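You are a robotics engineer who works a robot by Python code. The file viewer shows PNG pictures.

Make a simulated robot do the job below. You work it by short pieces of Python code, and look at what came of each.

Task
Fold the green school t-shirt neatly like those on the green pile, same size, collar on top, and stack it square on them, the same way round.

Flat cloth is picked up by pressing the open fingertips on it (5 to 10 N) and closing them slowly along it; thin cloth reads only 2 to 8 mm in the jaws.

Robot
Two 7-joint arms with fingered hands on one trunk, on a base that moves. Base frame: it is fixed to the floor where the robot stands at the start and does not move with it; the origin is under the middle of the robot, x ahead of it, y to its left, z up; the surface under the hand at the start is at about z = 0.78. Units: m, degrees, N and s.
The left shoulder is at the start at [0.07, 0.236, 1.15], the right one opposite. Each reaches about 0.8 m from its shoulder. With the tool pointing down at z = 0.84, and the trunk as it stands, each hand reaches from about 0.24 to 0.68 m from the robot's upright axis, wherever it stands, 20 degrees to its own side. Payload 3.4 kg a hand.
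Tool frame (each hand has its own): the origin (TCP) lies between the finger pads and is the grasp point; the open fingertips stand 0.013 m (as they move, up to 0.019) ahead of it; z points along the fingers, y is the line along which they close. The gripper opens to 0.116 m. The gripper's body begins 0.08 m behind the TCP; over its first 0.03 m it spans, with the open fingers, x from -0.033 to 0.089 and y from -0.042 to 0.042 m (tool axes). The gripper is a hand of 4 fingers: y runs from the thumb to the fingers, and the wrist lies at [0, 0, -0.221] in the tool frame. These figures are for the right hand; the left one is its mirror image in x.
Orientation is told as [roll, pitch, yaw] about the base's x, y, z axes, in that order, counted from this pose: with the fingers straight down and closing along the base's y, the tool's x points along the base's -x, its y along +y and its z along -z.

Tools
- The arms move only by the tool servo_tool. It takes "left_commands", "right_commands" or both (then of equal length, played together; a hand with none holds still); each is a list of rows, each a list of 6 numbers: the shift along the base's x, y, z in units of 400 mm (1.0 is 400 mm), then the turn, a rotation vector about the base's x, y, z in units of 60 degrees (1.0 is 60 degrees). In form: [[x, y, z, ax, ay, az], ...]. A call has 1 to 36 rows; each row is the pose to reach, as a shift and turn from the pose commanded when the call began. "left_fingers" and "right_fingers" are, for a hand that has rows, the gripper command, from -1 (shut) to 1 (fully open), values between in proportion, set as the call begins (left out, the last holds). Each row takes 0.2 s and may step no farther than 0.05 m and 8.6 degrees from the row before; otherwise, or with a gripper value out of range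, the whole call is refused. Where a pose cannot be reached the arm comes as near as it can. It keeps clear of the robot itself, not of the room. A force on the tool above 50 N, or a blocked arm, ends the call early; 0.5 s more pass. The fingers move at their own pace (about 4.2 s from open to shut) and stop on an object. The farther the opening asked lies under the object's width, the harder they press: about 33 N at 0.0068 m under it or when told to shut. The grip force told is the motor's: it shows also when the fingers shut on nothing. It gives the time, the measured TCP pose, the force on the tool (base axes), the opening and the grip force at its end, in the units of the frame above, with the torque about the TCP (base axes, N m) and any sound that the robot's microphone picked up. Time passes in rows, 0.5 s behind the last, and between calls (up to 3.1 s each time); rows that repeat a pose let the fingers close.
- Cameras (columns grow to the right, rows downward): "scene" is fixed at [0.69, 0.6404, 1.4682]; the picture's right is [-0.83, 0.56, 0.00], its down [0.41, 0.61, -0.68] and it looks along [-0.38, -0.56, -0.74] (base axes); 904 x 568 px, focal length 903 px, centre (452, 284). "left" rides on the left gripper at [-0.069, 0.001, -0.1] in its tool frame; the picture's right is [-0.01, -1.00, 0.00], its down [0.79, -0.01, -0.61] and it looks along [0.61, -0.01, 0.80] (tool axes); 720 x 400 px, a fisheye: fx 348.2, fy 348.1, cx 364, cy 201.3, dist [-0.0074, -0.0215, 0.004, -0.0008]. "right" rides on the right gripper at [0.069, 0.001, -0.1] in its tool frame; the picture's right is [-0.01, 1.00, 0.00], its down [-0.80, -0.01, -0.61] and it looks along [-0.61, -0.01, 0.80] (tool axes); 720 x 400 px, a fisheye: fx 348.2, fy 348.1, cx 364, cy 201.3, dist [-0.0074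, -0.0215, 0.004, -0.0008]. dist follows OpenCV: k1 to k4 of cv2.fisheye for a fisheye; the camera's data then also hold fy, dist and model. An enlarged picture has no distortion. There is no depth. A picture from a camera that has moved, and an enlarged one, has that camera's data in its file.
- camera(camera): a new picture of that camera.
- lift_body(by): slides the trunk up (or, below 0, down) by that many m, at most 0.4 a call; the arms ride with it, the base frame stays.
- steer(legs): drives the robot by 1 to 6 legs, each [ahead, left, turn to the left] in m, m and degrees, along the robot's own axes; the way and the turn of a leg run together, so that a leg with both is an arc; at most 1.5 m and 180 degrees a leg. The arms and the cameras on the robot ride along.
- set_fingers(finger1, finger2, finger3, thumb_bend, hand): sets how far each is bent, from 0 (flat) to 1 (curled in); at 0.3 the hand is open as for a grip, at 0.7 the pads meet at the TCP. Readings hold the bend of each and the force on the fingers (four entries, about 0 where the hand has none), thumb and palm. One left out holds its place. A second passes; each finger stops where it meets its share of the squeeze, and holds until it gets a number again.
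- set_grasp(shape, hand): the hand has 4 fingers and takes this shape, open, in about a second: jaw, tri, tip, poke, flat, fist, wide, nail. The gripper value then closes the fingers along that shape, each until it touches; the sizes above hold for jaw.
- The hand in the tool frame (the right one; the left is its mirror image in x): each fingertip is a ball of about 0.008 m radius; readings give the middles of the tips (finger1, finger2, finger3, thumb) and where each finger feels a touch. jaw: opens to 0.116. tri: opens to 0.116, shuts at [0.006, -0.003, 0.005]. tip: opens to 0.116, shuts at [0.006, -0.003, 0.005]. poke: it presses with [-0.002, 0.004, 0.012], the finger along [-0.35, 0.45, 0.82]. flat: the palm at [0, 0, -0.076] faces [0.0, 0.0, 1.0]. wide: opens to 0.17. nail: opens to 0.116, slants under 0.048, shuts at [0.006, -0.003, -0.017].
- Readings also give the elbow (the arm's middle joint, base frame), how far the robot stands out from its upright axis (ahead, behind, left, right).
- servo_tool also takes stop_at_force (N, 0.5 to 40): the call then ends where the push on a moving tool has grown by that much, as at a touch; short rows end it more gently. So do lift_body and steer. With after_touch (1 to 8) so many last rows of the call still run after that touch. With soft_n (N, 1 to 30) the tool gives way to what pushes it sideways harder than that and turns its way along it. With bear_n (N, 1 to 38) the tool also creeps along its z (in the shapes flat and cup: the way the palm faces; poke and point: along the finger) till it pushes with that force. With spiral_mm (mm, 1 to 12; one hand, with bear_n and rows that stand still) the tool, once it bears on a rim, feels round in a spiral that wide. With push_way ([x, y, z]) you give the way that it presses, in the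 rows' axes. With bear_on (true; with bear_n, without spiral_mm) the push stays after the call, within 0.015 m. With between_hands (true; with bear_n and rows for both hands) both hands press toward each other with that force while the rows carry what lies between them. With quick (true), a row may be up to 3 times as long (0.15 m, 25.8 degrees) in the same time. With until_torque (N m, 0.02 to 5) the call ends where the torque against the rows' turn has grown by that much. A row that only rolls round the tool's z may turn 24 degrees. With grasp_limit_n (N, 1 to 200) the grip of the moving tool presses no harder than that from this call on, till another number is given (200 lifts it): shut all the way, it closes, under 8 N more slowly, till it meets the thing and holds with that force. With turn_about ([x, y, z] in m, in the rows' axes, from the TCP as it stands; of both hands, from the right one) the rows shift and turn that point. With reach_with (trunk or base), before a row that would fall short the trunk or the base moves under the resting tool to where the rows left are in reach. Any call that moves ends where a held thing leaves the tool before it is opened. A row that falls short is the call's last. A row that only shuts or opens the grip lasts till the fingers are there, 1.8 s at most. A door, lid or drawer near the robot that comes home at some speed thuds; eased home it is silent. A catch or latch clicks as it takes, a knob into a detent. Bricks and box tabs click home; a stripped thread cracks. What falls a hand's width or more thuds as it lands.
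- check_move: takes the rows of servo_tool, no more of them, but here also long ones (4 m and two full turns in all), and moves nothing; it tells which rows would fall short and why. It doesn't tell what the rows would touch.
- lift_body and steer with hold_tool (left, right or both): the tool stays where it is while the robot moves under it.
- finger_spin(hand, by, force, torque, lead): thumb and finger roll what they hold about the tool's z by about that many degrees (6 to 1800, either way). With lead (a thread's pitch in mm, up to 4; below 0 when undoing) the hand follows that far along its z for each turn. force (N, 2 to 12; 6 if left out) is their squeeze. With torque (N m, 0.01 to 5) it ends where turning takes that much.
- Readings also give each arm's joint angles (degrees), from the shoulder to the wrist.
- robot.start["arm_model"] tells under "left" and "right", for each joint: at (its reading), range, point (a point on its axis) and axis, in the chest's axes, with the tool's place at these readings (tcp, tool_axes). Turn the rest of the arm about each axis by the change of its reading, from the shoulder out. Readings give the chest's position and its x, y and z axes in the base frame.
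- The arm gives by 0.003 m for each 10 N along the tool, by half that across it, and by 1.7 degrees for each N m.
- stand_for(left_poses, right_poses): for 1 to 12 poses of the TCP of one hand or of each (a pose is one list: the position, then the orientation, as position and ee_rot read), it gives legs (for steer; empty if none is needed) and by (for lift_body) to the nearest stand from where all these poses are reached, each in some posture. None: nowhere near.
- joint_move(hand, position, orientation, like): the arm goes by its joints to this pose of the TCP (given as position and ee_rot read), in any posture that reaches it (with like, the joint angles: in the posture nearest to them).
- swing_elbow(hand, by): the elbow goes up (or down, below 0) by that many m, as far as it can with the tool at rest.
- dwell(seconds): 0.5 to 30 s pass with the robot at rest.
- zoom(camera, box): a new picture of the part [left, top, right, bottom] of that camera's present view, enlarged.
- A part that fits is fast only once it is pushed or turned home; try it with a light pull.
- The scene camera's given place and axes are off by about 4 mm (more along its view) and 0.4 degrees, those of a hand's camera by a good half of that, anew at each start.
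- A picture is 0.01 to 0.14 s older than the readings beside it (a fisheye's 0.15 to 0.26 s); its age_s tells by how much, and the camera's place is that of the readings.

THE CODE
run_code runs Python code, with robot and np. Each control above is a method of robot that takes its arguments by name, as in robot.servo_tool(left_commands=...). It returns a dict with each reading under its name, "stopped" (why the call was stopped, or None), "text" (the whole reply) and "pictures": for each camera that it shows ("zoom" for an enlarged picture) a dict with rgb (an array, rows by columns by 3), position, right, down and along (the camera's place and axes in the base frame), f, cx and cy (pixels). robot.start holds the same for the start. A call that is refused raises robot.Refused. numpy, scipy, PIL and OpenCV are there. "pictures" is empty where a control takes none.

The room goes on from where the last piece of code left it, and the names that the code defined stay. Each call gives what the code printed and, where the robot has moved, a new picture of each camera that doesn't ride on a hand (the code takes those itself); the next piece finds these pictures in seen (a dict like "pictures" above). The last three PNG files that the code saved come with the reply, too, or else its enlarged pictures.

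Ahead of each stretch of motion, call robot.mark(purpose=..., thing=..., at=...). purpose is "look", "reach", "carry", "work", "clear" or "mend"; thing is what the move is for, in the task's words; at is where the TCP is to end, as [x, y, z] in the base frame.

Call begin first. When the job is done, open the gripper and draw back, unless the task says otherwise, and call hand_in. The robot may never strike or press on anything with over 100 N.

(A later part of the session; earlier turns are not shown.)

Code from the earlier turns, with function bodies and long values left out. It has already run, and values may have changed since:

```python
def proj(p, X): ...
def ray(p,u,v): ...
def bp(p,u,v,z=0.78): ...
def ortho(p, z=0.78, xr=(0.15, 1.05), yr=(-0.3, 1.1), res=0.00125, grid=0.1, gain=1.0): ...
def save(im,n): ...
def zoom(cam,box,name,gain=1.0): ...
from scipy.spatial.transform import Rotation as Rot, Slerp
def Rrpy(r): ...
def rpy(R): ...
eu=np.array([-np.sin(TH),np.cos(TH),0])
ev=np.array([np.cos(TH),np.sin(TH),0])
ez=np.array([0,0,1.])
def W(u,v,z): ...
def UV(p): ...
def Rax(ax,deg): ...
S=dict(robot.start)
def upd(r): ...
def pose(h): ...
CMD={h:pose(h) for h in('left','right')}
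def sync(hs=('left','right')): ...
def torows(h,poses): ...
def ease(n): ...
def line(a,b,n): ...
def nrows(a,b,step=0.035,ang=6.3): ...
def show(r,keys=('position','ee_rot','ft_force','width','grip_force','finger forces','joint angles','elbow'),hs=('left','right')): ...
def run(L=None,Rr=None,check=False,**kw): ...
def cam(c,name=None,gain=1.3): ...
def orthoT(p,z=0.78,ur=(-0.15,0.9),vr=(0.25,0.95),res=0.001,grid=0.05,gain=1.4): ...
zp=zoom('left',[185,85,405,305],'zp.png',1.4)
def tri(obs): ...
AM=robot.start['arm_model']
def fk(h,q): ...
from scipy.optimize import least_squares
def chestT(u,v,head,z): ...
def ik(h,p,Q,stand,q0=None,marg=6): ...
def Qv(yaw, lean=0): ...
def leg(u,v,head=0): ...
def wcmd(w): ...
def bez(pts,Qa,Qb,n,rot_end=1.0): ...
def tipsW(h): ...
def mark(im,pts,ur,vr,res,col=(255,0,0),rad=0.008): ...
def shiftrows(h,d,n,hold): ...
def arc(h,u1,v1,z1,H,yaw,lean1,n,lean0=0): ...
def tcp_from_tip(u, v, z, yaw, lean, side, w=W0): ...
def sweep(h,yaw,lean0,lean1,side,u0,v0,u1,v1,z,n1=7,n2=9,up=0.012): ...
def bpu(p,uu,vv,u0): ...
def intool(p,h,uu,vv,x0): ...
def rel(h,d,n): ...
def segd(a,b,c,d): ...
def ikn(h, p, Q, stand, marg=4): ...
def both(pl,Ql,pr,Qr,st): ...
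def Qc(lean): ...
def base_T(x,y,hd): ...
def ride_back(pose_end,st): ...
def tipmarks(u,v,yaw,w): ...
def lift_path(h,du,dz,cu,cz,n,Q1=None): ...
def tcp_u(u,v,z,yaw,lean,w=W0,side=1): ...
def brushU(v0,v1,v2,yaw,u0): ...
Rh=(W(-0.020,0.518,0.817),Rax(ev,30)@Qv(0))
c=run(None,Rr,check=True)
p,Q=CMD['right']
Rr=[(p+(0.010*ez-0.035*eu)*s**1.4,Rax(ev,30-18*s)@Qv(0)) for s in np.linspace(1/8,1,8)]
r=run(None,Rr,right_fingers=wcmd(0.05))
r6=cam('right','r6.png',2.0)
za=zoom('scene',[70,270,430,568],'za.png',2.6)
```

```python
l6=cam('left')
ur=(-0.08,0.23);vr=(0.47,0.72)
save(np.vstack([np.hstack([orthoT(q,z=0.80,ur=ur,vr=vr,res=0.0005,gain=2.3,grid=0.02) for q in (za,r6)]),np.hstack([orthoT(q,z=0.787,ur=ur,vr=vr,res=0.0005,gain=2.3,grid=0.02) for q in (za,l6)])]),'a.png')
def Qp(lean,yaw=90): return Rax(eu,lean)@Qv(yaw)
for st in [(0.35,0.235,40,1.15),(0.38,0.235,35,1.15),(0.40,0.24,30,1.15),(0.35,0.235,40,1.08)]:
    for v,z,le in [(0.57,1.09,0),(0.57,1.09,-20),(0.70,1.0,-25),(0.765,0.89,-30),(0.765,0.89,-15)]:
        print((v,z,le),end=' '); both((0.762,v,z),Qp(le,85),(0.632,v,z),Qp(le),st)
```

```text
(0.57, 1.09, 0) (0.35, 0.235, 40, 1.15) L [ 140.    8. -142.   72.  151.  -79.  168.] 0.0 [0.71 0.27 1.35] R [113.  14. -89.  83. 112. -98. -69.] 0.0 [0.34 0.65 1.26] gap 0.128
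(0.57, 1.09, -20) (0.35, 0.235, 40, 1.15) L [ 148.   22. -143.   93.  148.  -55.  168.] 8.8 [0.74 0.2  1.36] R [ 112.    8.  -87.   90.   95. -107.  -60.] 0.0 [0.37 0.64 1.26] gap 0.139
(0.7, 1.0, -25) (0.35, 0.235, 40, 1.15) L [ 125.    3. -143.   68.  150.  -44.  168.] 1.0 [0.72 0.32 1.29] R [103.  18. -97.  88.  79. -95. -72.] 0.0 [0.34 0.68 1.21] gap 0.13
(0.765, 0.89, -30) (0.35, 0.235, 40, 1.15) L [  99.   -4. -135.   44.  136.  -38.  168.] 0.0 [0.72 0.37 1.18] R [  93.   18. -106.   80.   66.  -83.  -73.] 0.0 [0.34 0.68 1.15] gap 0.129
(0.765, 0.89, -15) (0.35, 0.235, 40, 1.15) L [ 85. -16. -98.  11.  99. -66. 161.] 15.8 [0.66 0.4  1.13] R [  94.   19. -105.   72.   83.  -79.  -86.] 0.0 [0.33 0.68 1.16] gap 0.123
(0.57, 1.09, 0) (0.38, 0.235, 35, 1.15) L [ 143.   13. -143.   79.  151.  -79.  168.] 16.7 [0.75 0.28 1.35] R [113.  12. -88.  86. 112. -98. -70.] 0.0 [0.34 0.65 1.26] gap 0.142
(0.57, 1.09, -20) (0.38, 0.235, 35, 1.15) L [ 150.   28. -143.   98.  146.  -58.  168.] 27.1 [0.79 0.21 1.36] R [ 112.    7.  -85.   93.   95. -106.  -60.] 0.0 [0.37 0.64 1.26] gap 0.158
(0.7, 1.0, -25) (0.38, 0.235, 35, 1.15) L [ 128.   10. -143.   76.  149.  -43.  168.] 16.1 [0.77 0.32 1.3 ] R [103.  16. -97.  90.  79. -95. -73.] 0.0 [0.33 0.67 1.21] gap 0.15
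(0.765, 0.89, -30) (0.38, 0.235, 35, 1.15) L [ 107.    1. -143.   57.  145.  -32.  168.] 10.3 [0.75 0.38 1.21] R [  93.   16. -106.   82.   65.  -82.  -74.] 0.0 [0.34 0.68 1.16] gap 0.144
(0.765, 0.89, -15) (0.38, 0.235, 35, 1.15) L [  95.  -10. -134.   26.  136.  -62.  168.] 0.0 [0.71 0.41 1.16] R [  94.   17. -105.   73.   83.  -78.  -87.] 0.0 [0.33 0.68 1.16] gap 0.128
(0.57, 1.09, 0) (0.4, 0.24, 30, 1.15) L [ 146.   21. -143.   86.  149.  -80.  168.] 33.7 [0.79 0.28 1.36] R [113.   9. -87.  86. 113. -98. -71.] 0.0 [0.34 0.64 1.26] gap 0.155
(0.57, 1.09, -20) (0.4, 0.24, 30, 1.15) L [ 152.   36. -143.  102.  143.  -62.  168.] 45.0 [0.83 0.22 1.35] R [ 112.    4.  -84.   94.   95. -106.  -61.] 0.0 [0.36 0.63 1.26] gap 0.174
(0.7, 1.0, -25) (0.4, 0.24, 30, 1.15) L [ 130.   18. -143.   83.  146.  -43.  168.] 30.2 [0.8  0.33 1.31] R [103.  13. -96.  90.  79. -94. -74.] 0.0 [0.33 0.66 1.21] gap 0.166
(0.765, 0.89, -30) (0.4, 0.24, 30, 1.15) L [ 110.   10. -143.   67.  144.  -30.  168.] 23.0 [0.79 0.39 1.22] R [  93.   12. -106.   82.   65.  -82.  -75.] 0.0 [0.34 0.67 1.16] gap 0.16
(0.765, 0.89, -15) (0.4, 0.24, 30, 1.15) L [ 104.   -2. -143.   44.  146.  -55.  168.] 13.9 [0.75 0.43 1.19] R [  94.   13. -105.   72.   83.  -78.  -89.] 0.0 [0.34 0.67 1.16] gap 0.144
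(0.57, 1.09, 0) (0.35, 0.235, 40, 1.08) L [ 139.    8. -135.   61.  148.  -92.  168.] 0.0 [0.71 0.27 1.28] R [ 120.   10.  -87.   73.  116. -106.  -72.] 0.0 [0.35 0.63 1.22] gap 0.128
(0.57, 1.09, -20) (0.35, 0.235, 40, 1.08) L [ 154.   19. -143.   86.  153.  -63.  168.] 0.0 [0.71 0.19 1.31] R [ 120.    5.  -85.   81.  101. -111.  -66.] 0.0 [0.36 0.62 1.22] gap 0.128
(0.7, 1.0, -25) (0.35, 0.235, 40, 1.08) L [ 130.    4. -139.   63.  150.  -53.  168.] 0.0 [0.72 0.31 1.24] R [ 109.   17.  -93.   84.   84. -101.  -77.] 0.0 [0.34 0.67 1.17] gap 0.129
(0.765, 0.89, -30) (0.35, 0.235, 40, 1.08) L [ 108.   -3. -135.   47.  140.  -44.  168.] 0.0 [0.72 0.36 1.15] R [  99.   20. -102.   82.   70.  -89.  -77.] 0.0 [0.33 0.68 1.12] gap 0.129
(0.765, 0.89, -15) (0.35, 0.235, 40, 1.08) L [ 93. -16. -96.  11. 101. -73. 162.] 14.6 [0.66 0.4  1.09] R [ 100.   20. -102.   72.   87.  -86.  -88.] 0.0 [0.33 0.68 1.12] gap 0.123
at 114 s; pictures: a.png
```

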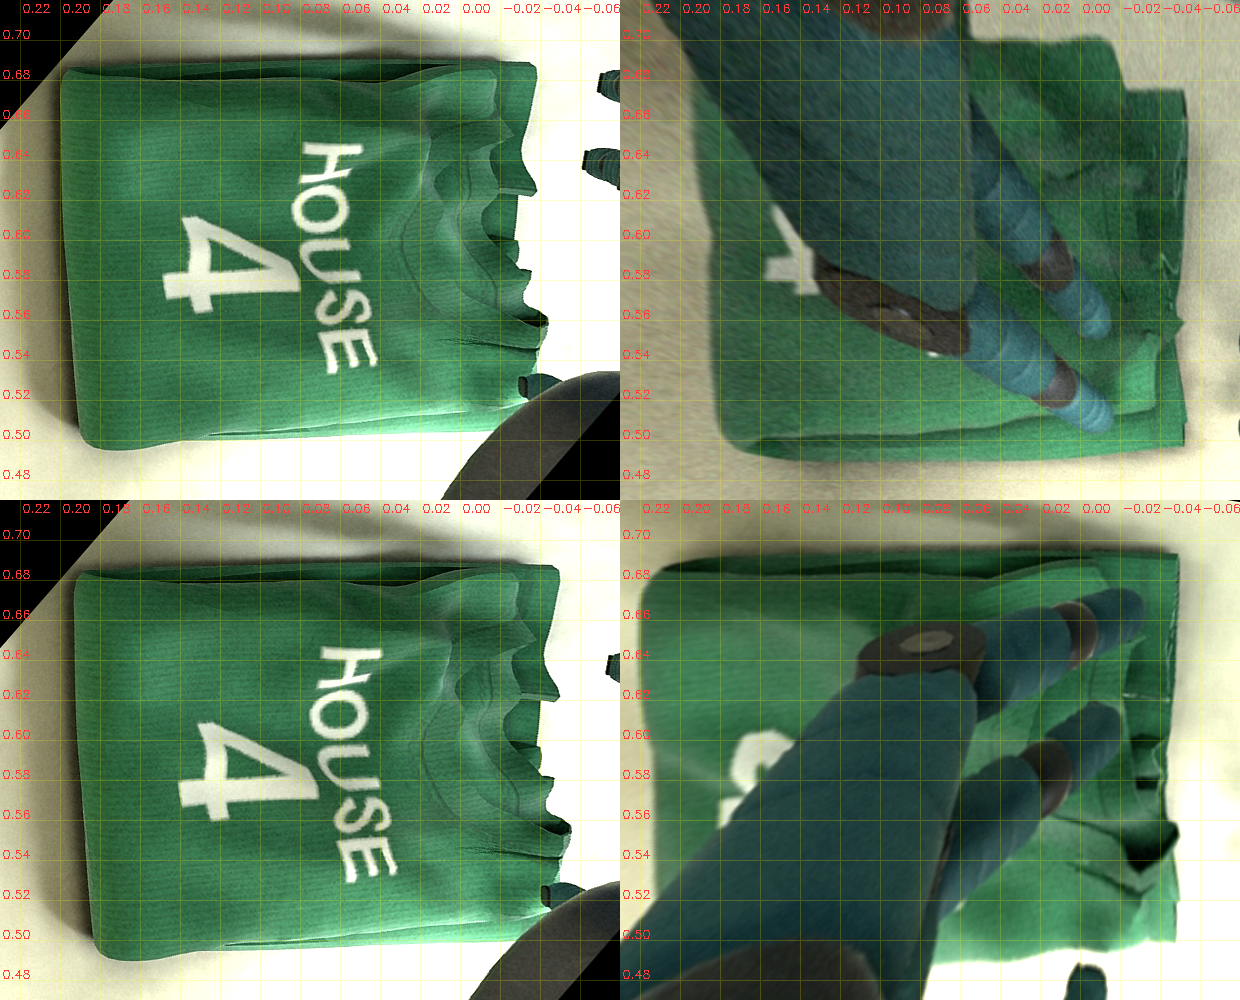

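```python
def ikn(h,p,Q,stand,marg=4):
    c,A=chestT(*stand); pl=A.T@(p-c); Ql=A.T@Q
    rg=np.array(AM[h]['range']); lo=rg[:,0]+marg; hi=rg[:,1]-marg
    best=None
    for j7 in ((-20,60) if h=='left' else (-100,0)):
        q0=np.array([90,35,-108,95,88,-78,j7],float)
        def f(q):
            pp,QQ,pts=fk(h,q); return np.r_[(pp-pl)*1000,Rot.from_matrix(QQ@Ql.T).as_rotvec(degrees=True)*3,(q[[0,2]]-q0[[0,2]])*0.01]
        s=least_squares(f,q0,bounds=(lo,hi),max_nfev=60)
        if best is None or s.cost<best[0]: best=(s.cost,s.x,f(s.x))
    _,q,e=best; pts=fk(h,q)[2]
    return q,np.linalg.norm(e[:6]),UV(c+A@pts[3]),UV(c+A@pts[5])
both((-0.002,0.676,0.80),Qv(-180),(-0.006,0.516,0.80),Qv(0),(0.1675,0.2475,-12.3,1.15))
for st in [(0.35,0.235,40,1.15),(0.38,0.235,35,1.15),(0.40,0.24,30,1.15)]:
    for v,z,le in [(0.57,1.09,0),(0.57,1.09,-10),(0.70,1.0,-20),(0.755,0.885,-28),(0.755,0.885,-15),(0.78,0.885,-15)]:
        print((v,z,le),end=' '); both((0.781,v,z),Qp(le,-90),(0.621,v,z),Qp(le),st)
```

```text
(0.1675, 0.2475, -12.3, 1.15) L [  83.   -3. -106.   67.   89.  -73.   -6.] 0.0 [0.28 0.62 1.11] R [  85.   42. -113.  131.   69.  -73.   -9.] 0.0 [-0.28  0.44  1.12] gap 0.158
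(0.57, 1.09, 0) (0.35, 0.235, 40, 1.15) L [ 112.   23.  -95.   69.  108. -101.    7.] 0.0 [0.79 0.27 1.25] R [113.  16. -89.  87. 112. -98. -67.] 0.0 [0.33 0.66 1.26] gap 0.16
(0.57, 1.09, -10) (0.35, 0.235, 40, 1.15) L [112.  32. -93.  82. 105. -91.  11.] 0.0 [0.81 0.24 1.24] R [ 113.   13.  -87.   90.  104. -102.  -63.] 0.0 [0.35 0.65 1.26] gap 0.16
(0.7, 1.0, -20) (0.35, 0.235, 40, 1.15) L [ 102.   13. -102.   57.  104.  -69.    3.] 0.0 [0.77 0.32 1.2 ] R [104.  21. -97.  89.  84. -94. -74.] 0.0 [0.32 0.68 1.21] gap 0.16
(0.755, 0.885, -28) (0.35, 0.235, 40, 1.15) L [  89.    3. -107.   41.  104.  -50.   -4.] 0.0 [0.74 0.35 1.14] R [  93.   21. -106.   84.   67.  -83.  -72.] 0.0 [0.33 0.69 1.15] gap 0.158
(0.755, 0.885, -15) (0.35, 0.235, 40, 1.15) L [ 84. -14. -92.  11.  93. -67. -16.] 14.1 [0.67 0.39 1.12] R [  94.   22. -105.   77.   82.  -79.  -83.] 0.0 [0.32 0.69 1.16] gap 0.15
(0.78, 0.885, -15) (0.35, 0.235, 40, 1.15) L [ 83. -14. -86.  11.  87. -63. -15.] 29.4 [0.66 0.39 1.12] R [  94.   21. -106.   72.   83.  -78.  -88.] 0.0 [0.32 0.69 1.16] gap 0.15
(0.57, 1.09, 0) (0.38, 0.235, 35, 1.15) L [ 112.   31.  -93.   81.  108. -101.   16.] 0.0 [0.84 0.28 1.24] R [113.  15. -88.  89. 112. -98. -69.] 0.0 [0.33 0.65 1.26] gap 0.16
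(0.57, 1.09, -10) (0.38, 0.235, 35, 1.15) L [112.  39. -91.  92. 105. -92.  19.] 0.0 [0.86 0.24 1.24] R [ 113.   12.  -86.   93.  104. -102.  -64.] 0.0 [0.34 0.65 1.26] gap 0.16
(0.7, 1.0, -20) (0.38, 0.235, 35, 1.15) L [ 103.   22. -100.   71.   98.  -70.   14.] 0.0 [0.82 0.32 1.21] R [104.  19. -96.  90.  84. -93. -75.] 0.0 [0.32 0.68 1.21] gap 0.16
(0.755, 0.885, -28) (0.38, 0.235, 35, 1.15) L [  91.   14. -107.   60.   94.  -49.   12.] 0.0 [0.8  0.35 1.15] R [  93.   19. -106.   86.   66.  -82.  -73.] 0.0 [0.33 0.68 1.16] gap 0.16
(0.755, 0.885, -15) (0.38, 0.235, 35, 1.15) L [  90.   -2. -108.   31.  106.  -66.   -3.] 0.0 [0.74 0.4  1.14] R [  94.   20. -105.   78.   81.  -78.  -84.] 0.0 [0.32 0.68 1.16] gap 0.158
(0.78, 0.885, -15) (0.38, 0.235, 35, 1.15) L [ 85. -12. -94.  11.  94. -67. -12.] 9.6 [0.69 0.42 1.13] R [  94.   19. -106.   73.   82.  -77.  -89.] 0.0 [0.33 0.68 1.16] gap 0.153
(0.57, 1.09, 0) (0.4, 0.24, 30, 1.15) L [ 112.   39.  -91.   91.  108. -102.   24.] 0.0 [0.87 0.29 1.24] R [113.  11. -87.  89. 113. -98. -70.] 0.0 [0.33 0.65 1.26] gap 0.16
(0.57, 1.09, -10) (0.4, 0.24, 30, 1.15) L [112.  47. -90. 101. 104. -94.  26.] 0.0 [0.89 0.26 1.23] R [ 113.    9.  -85.   93.  104. -101.  -65.] 0.0 [0.34 0.64 1.26] gap 0.16
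(0.7, 1.0, -20) (0.4, 0.24, 30, 1.15) L [103.  32. -99.  83.  94. -71.  22.] 0.0 [0.86 0.33 1.2 ] R [104.  16. -96.  90.  84. -93. -77.] 0.0 [0.32 0.67 1.21] gap 0.16
(0.755, 0.885, -28) (0.4, 0.24, 30, 1.15) L [  92.   25. -107.   73.   86.  -49.   23.] 0.0 [0.84 0.36 1.15] R [  93.   15. -106.   85.   66.  -82.  -74.] 0.0 [0.33 0.67 1.16] gap 0.16
(0.755, 0.885, -15) (0.4, 0.24, 30, 1.15) L [  92.   13. -107.   54.   99.  -64.   11.] 0.0 [0.8  0.4  1.15] R [  94.   15. -105.   78.   82.  -78.  -86.] 0.0 [0.32 0.67 1.16] gap 0.16
(0.78, 0.885, -15) (0.4, 0.24, 30, 1.15) L [  91.    4. -108.   39.  104.  -65.    3.] 0.0 [0.77 0.42 1.15] R [  94.   15. -106.   72.   83.  -77.  -91.] 0.0 [0.33 0.67 1.16] gap 0.16
at 114 s; pictures: none, as the robot has not moved
```

```python
def lin(a,b,n,mid=None):
    sl=Slerp([0,1],Rot.from_matrix([a[1],b[1]])); e=ease(n)
    m=(a[0]+b[0])/2 if mid is None else mid
    return [((1-s)**2*a[0]+2*s*(1-s)*m+s*s*b[0],sl((i+1)/n).as_matrix()) for i,s in enumerate(e)]
Lh=(W(-0.001,0.676,0.845),Qv(-180)); Rh=(W(-0.006,0.516,0.845),Qv(0))
n=21
L=lin(CMD['left'],Lh,n,W(-0.03,0.69,0.87)); Rr=lin(CMD['right'],Rh,n,W(-0.06,0.51,0.865))
c=run(L,Rr,check=True)
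if 'every row is in reach' in c['text']:
    robot.mark(purpose='reach',thing='folded green t-shirt, corners at the collar end',at=W(-0.001,0.676,0.801).tolist())
    r=run(L,Rr,left_fingers=wcmd(0.045),right_fingers=wcmd(0.045)); show(r,keys=('ee_rot','width','joint angles'))
    l11=cam('left'); r11=cam('right','r11.png',1.8)
    ur=(-0.08,0.12);vr=(0.47,0.72)
    mk=tipmarks(-0.001,0.676,0,0.045)+tipmarks(-0.006,0.516,0,0.045)
    save(np.hstack([mark(orthoT(q,z=0.80,ur=ur,vr=vr,res=0.0004,grid=0.02,gain=1.9),mk,ur,vr,0.0004) for q in (l11,r11)]),'a.png')
```

```text
every row is in reach
left fingertips at the last pose, as now bent (base frame): [[0.655, 0.053, 0.84], [0.693, 0.058, 0.84], [0.685, 0.117, 0.841], [0.649, 0.111, 0.84]]
right fingertips at the last pose, as now bent (base frame): [[0.49, 0.09, 0.84], [0.527, 0.096, 0.841], [0.536, 0.028, 0.841], [0.499, 0.025, 0.841]]
t 118.9 stopped None base [0.2246, 0.1971, -5.1] chest [0.2274, 0.1991, 1.1508] out [0.5, 0.26, 0.29, 0.48]
left uvz [3.000e-04 6.759e-01 8.455e-01] {'ee_rot': [0.0, -0.1, -172.8], 'width': 0.0451, 'joint angles': [92.4, -2.5, -108.5, 72.6, 98.1, -72.9, -4.2]}
right uvz [-0.0047  0.5159  0.8451] {'ee_rot': [0.0, 0.0, 7.2], 'width': 0.0437, 'joint angles': [80.8, 46.3, -100.2, 136.0, 73.2, -83.1, -10.9]}
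at 119 s; pictures: scene, r11.png, a.png
```

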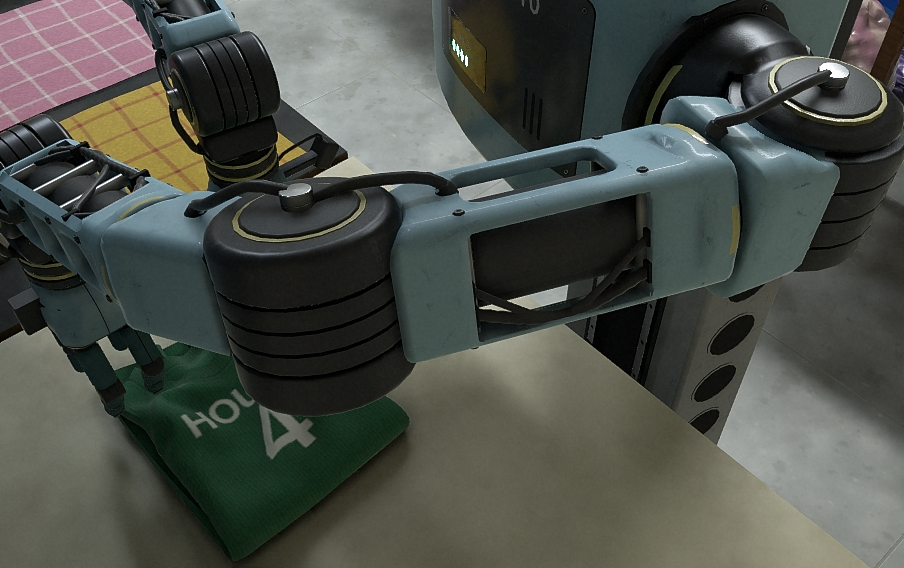

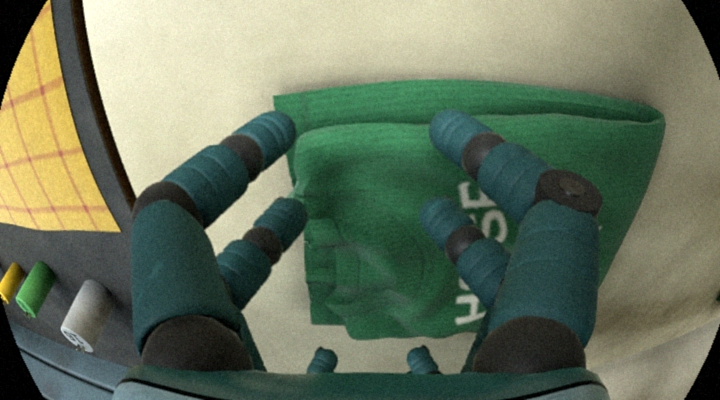

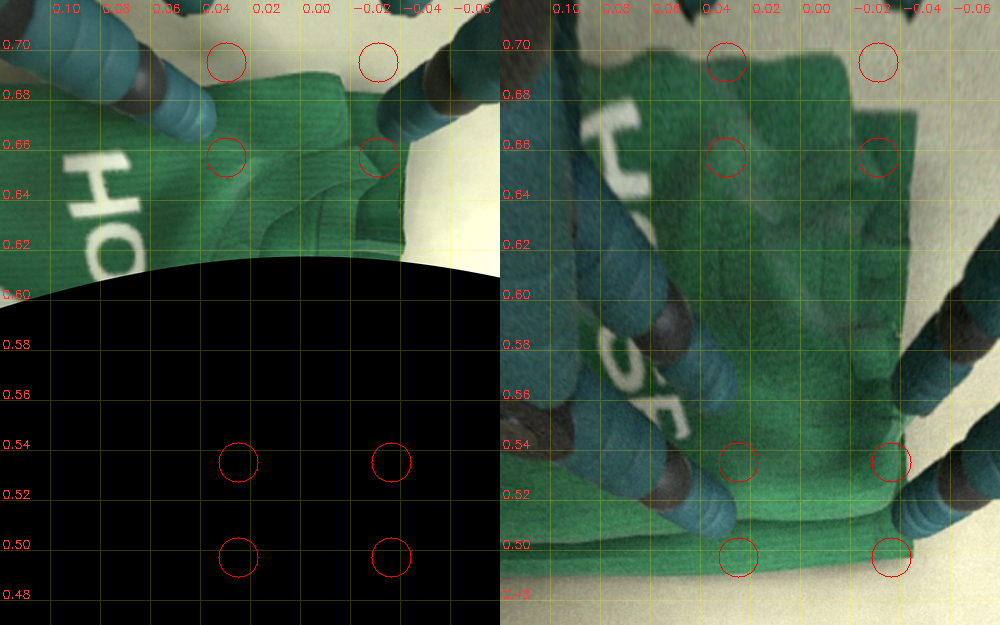

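```python
Lh=(W(0.006,0.676,0.811),Qv(-180)); Rh=(W(0.002,0.519,0.811),Qv(0))
L=lin(CMD['left'],Lh,4,W(0.006,0.676,0.84)); Rr=lin(CMD['right'],Rh,4,W(0.002,0.519,0.84))
c=run(L,Rr,check=True)
if 'every row is in reach' in c['text']:
    r=run(L,Rr); show(r,keys=('ft_force','width'))
    r=run(shiftrows('left',-0.003*ez,1,5),shiftrows('right',-0.003*ez,1,5),bear_n=8); show(r,keys=('ft_force','width'))
    if r['stopped'] is None and r['left_ft_force'][2]>3 and r['right_ft_force'][2]>3:
        robot.mark(purpose='work',thing='folded green t-shirt, pinch all layers',at=W(0.023,0.676,0.80).tolist())
        r=run(shiftrows('left',0.018*eu,7,3),shiftrows('right',0.018*eu,7,3),bear_n=8,left_fingers=-1,right_fingers=-1)
        show(r,keys=('ft_force','width','grip_force','fingertips'))
    r3=cam('right','r3.png',1.8)
    zl=zoom('left',[240,20,490,270],'zc.png',2.2)
    zr=zoom('right',[240,70,490,320],'zr.png',2.2)
```

```text
every row is in reach
left fingertips at the last pose, as now bent (base frame): [[0.654, 0.059, 0.806], [0.692, 0.063, 0.806], [0.684, 0.124, 0.807], [0.648, 0.119, 0.807]]
right fingertips at the last pose, as now bent (base frame): [[0.492, 0.095, 0.806], [0.53, 0.1, 0.806], [0.537, 0.041, 0.806], [0.501, 0.035, 0.806]]
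t 120.3 stopped None base [0.2246, 0.1971, -5.1] chest [0.2272, 0.199, 1.1508] out [0.5, 0.26, 0.29, 0.47]
left uvz [0.0071 0.6754 0.8114] {'ft_force': [-0.2, -0.1, 0.1], 'width': 0.0451}
right uvz [0.0027 0.5185 0.811 ] {'ft_force': [0.3, -0.1, 0.5], 'width': 0.0437}
t 121.8 stopped None base [0.2246, 0.1971, -5.1] chest [0.2265, 0.1993, 1.1509] out [0.5, 0.26, 0.29, 0.47]
left uvz [0.0071 0.6753 0.8001] {'ft_force': [-0.7, -0.1, 5.3], 'width': 0.0456}
right uvz [0.0034 0.5186 0.8006] {'ft_force': [1.4, 0.1, 4.7], 'width': 0.0441}
t 124.6 stopped None base [0.2246, 0.1971, -5.1] chest [0.2264, 0.1991, 1.1507] out [0.49, 0.26, 0.3, 0.45]
left uvz [0.0251 0.6752 0.7995] {'ft_force': [-0.4, -1.1, 4.5], 'width': 0.0061, 'grip_force': 33.0, 'fingertips': [[-0.0189, 0.0122, 0.0016], [0.0187, 0.0039, 0.0061], [0.0181, -0.005, 0.0049], [-0.0186, -0.0086, 0.0015]]}
right uvz [0.0214 0.5188 0.7987] {'ft_force': [1.3, -0.9, 4.1], 'width': 0.0, 'grip_force': 33.1, 'fingertips': [[0.0197, 0.0092, 0.0051], [-0.0195, 0.016, 0.0023], [-0.019, -0.0043, 0.0011], [0.0191, 0.0, 0.0045]]}
at 125 s; pictures: scene, r3.png, zc.png, zr.png
```

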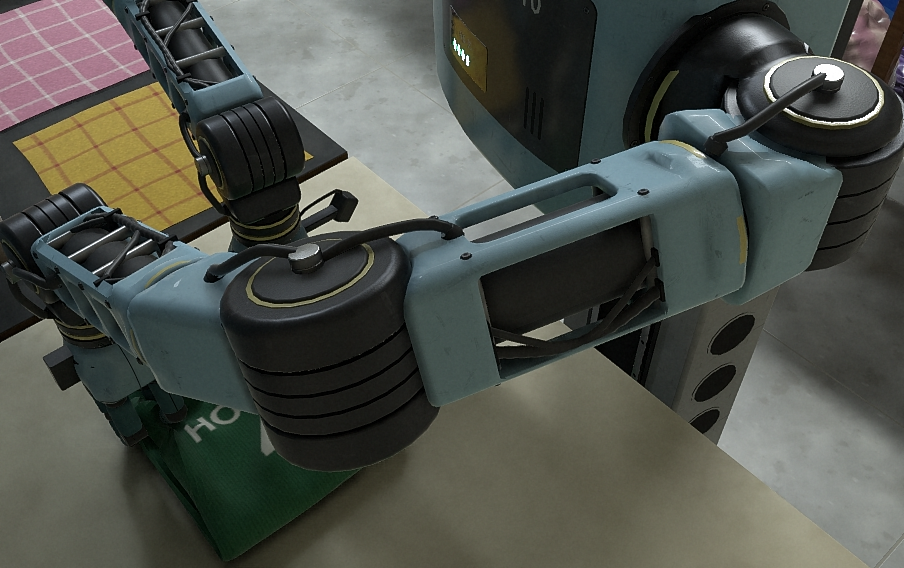

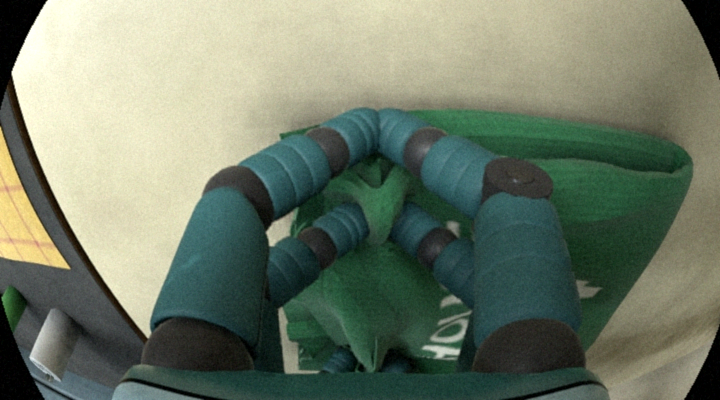

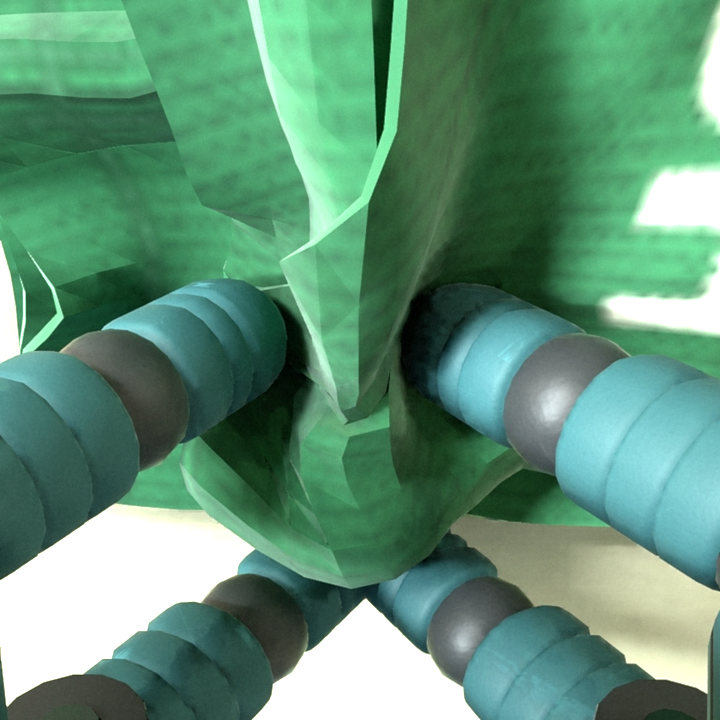

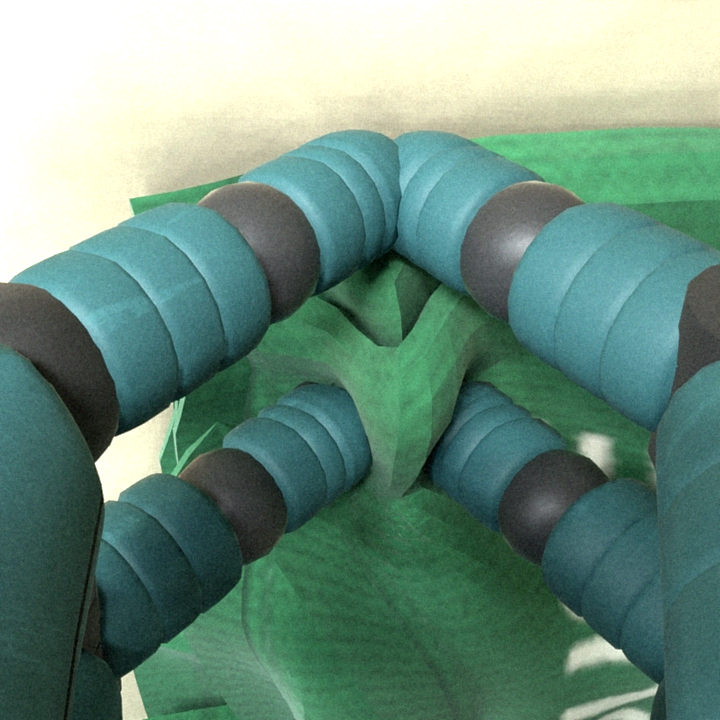

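```python
L=lift_path('left',0.03,0.06,0.005,0.035,5); Rr=lift_path('right',0.03,0.06,0.005,0.035,5)
robot.mark(purpose='carry',thing='folded green t-shirt onto the green pile',at=W(0.777,0.735,0.875).tolist())
r=run(L,Rr); show(r,keys=('ft_force','width'))
r3=cam('right','r3.png',1.8); l3=cam('left','l3.png',1.8)
```

```text
t 126.4 stopped None base [0.2246, 0.1971, -5.1] chest [0.2275, 0.1993, 1.1508] out [0.48, 0.26, 0.32, 0.42]
left uvz [0.0556 0.6753 0.8571] {'ft_force': [-0.4, -0.7, -0.4], 'width': 0.0063}
right uvz [0.0513 0.5189 0.8586] {'ft_force': [0.2, 0.0, -0.2], 'width': 0.0}
at 127 s; pictures: scene, r3.png, l3.png
```

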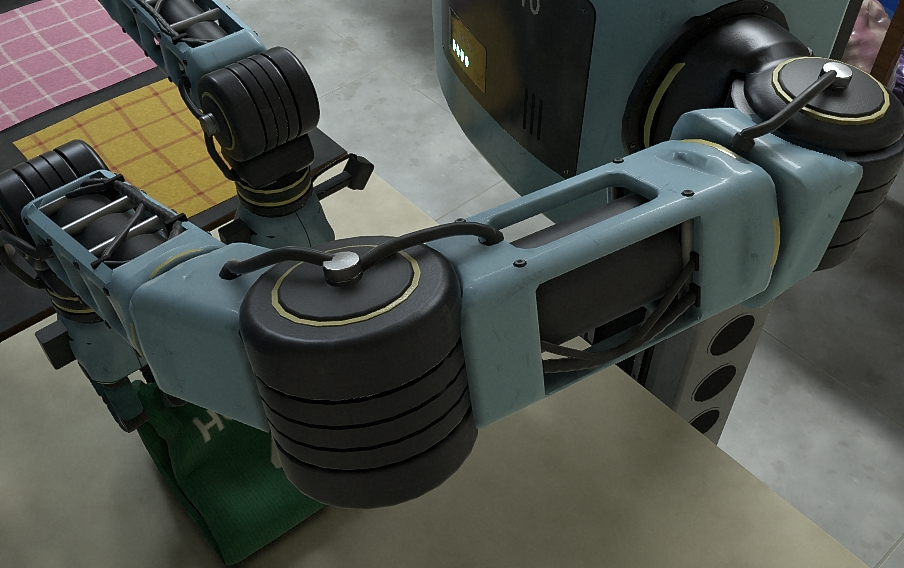

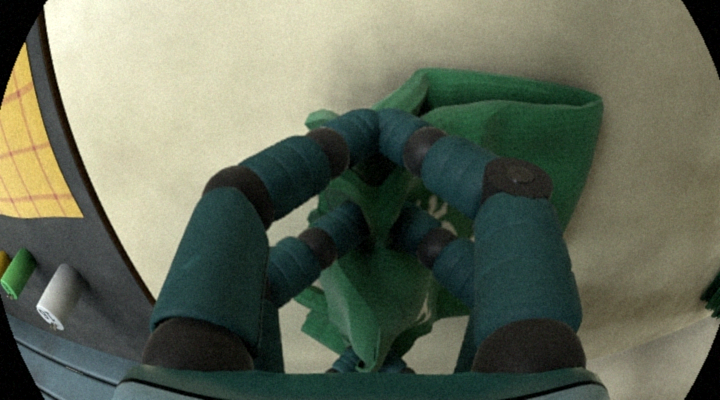

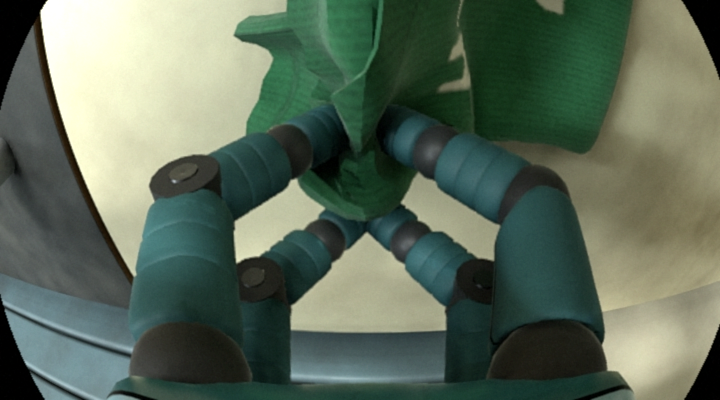

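```python
stP=(0.348,0.229,40)
HALF=0.0783
def pair(c,yaw,lean=0):
    A=Rax(ez,yaw); B=A@Rax(ev,-lean)   # lean>0: hand bodies lean toward the packet's fold
    return (c+A@(HALF*ev),B@Qv(-180)),(c-A@(HALF*ev),B@Qv(0))
cP=W(0.702,0.56,1.075)
cb,Qb=ride_back((cP,Rax(ez,90)),stP); yb=np.degrees(np.arctan2(Qb[1,0],Qb[0,0])); print(UV(cb),yb)
c0=(CMD['left'][0]+CMD['right'][0])/2; print(UV(c0))
path=bez([c0,W(0.14,0.597,0.93),W(0.17,0.597,1.07),cb],np.eye(3),np.eye(3),18)
L=[];Rr=[]
for i,(c,_) in enumerate(path):
    s=np.clip((i+1-8)/10,0,1); s=s*s*(3-2*s)
    a,b=pair(c,yb*s); L.append(a); Rr.append(b)
print([(UV(c).round(2).tolist()) for c,_ in path[::2]])
c=run(L,Rr,check=True)
if 'every row is in reach' in c['text']:
    r=run(L,Rr); show(r,keys=('ee_rot','ft_force','width','joint angles','elbow'))
    r3=cam('right','r3.png',1.8); l3=cam('left','l3.png',1.8)
```

```text
[0.12198155 0.73004072 1.075     ] 37.69999999999999
[0.05326289 0.59697292 0.8591    ]
[[0.06, 0.6, 0.87], [0.08, 0.6, 0.88], [0.1, 0.6, 0.91], [0.12, 0.6, 0.95], [0.14, 0.61, 0.99], [0.14, 0.63, 1.03], [0.14, 0.66, 1.06], [0.13, 0.7, 1.07], [0.13, 0.72, 1.07]]
every row is in reach
left fingertips at the last pose, as now bent (base frame): [[0.759, 0.247, 1.07], [0.781, 0.278, 1.068], [0.775, 0.285, 1.068], [0.746, 0.26, 1.07]]
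right fingertips at the last pose, as now bent (base frame): [[0.634, 0.15, 1.069], [0.656, 0.181, 1.072], [0.67, 0.167, 1.073], [0.64, 0.143, 1.07]]
t 133.5 stopped None base [0.2246, 0.1971, -5.1] chest [0.2281, 0.2003, 1.1512] out [0.58, 0.26, 0.39, 0.35]
left uvz [0.1699 0.7924 1.0727] {'ee_rot': [-0.2, 0.3, -135.4], 'ft_force': [-0.2, -0.1, -0.6], 'width': 0.0061, 'joint angles': [114.4, 24.2, -100.6, 74.0, 110.9, -96.0, 8.5], 'elbow': [0.561, 0.494, 1.254]}
right uvz [0.0741 0.6682 1.0742] {'ee_rot': [-0.1, 0.3, 44.7], 'ft_force': [0.6, 0.7, 0.0], 'width': 0.0, 'joint angles': [103.4, 15.7, -79.8, 89.5, 103.1, -103.9, -63.2], 'elbow': [0.53, -0.111, 1.219]}
at 134 s; pictures: scene, r3.png, l3.png
```

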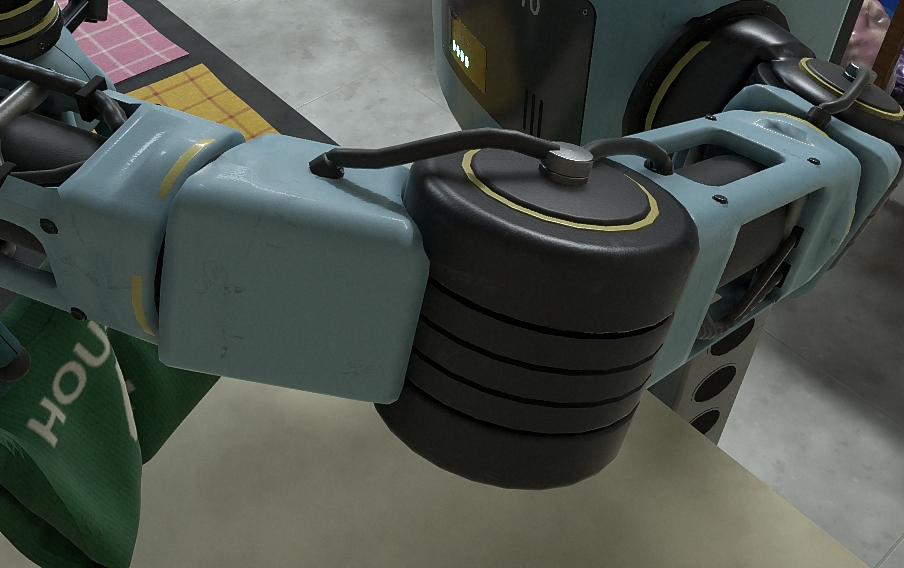

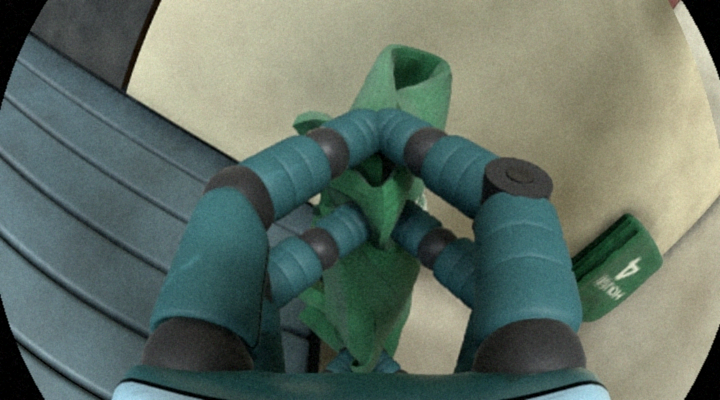

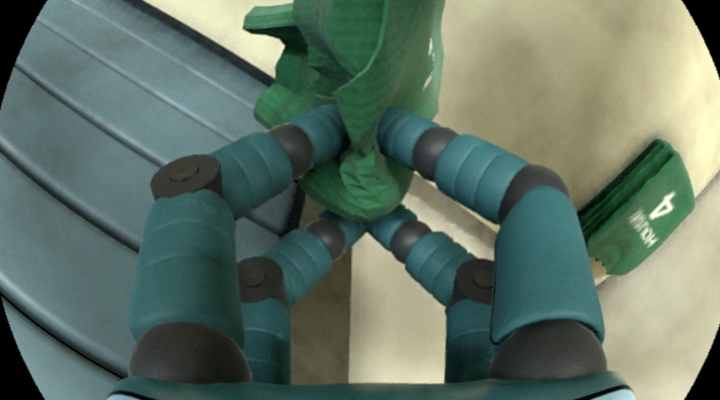

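```python
def ride(p,st):
    c0,A0=base_T(*S['robot x, y, heading']); return W(st[0],st[1],0)+Rax(ez,7.2+st[2])@A0.T@(np.array(p)-c0)
print('elbows at the pile',UV(ride(S['left_elbow'],stP)).round(3),UV(ride(S['right_elbow'],stP)).round(3))
sc=cam('scene')
X,e=tri([(r3,(445,62)),(sc,(143,466))]); print(UV(X),e)
for h in('left','right'):
    p,Q=pose(h); print(h,proj(sc,np.array([p-d*ez for d in(0,0.1,0.19)])).round(0))
zw=zoom('left',[480,200,720,400],'zc.png',1.4)
zr=zoom('right',[330,20,480,170],'zr.png',2.0)
za=zoom('scene',[0,290,300,568],'za.png',2.4)
```

```text
elbows at the pile [0.796 0.256 1.254] [0.347 0.663 1.219]
[0.12913392 0.66618527 0.87067089] [np.float64(0.03860301635762957), np.float64(0.03860301635762967)]
left [[-64. 418.]
 [  6. 511.]
 [ 54. 576.]]
right [[ 76. 214.]
 [119. 316.]
 [150. 390.]]
at 134 s; pictures: zc.png, zr.png, za.png
```

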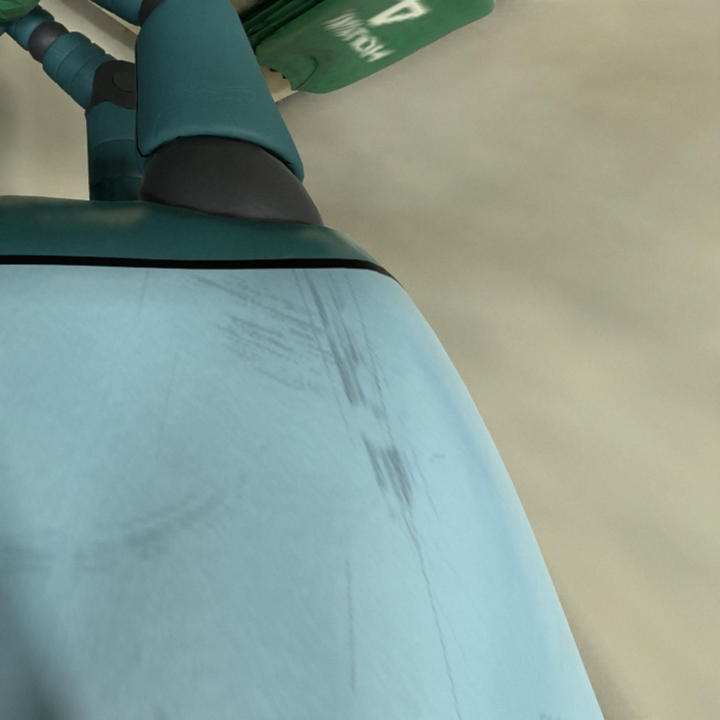

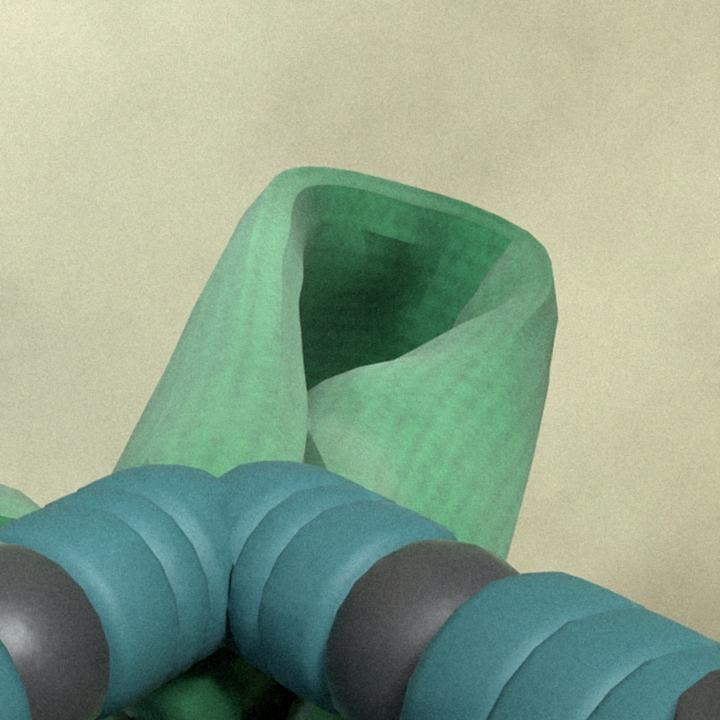

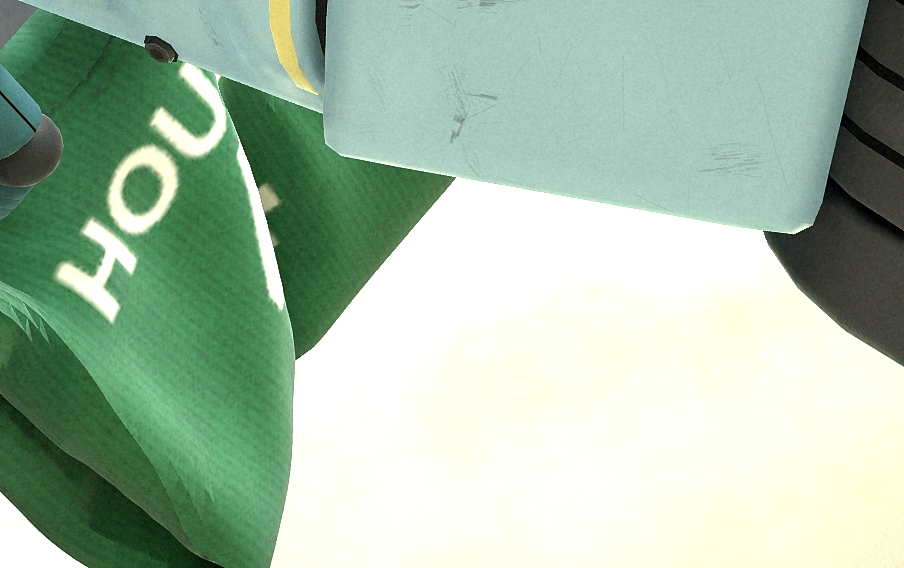

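```python
stP=(0.341,0.229,40)
lg=leg(*stP); print(lg)
r=upd(robot.steer(legs=[lg])); show(r,keys=('ee_rot','ft_force','width','joint angles')); sync()
print(UV(np.r_[S['robot x, y, heading'][:2],0]),UV(S['left_elbow']))
r3=cam('right','r3.png',1.7); l3=cam('left','l3.png',1.7)
```

```text
[0.02440255891184207, 0.17914795851568344, 52.300000000000004]
t 137.5 stopped None base [0.1862, 0.3764, 46.9] chest [0.187, 0.3738, 1.1512] out [0.58, 0.26, 0.39, 0.35]
left uvz [0.7732 0.5661 1.0727] {'ee_rot': [-0.1, 0.3, -83.5], 'ft_force': [0.1, -0.4, -0.2], 'width': 0.0061, 'joint angles': [114.4, 24.2, -100.6, 74.0, 110.9, -96.0, 8.4]}
right uvz [0.6162 0.5653 1.0741] {'ee_rot': [-0.3, 0.2, 96.8], 'ft_force': [0.3, 0.7, 0.0], 'width': 0.0, 'joint angles': [103.4, 15.8, -79.8, 89.7, 102.9, -103.8, -63.4]}
[0.35009493 0.23190719 0.        ] [0.79025373 0.26311983 1.254     ]
at 138 s; pictures: scene, r3.png, l3.png
```

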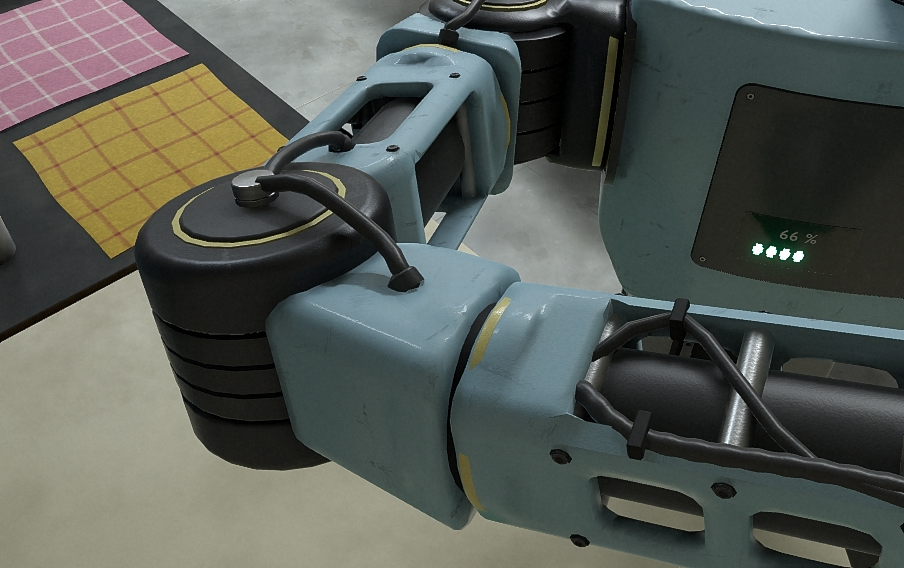

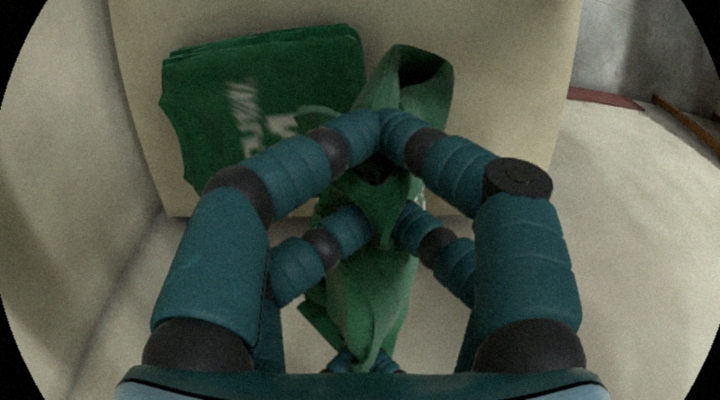

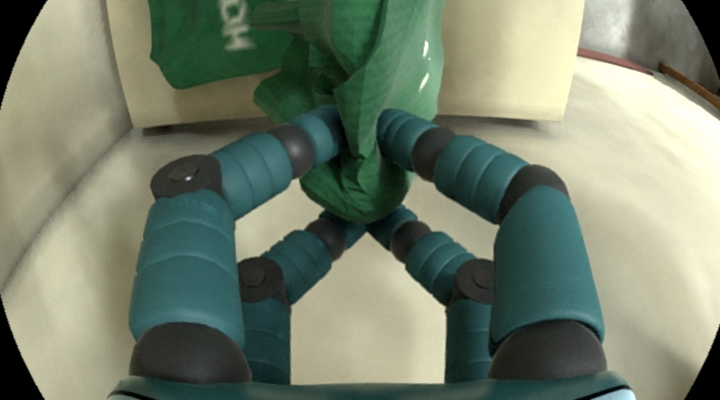

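```python
zr=zoom('right',[140,0,470,240],'zr.png',2.2)
zl=zoom('left',[110,0,330,150],'zc.png',2.0)
ur=(0.56,0.86);vr=(0.48,0.84)
save(np.hstack([orthoT(q,z=0.847,ur=ur,vr=vr,res=0.0007,gain=2.0,grid=0.02) for q in (zp,zr,zl)]),'a.png')
```

```text
at 139 s; pictures: zr.png, zc.png, a.png
```

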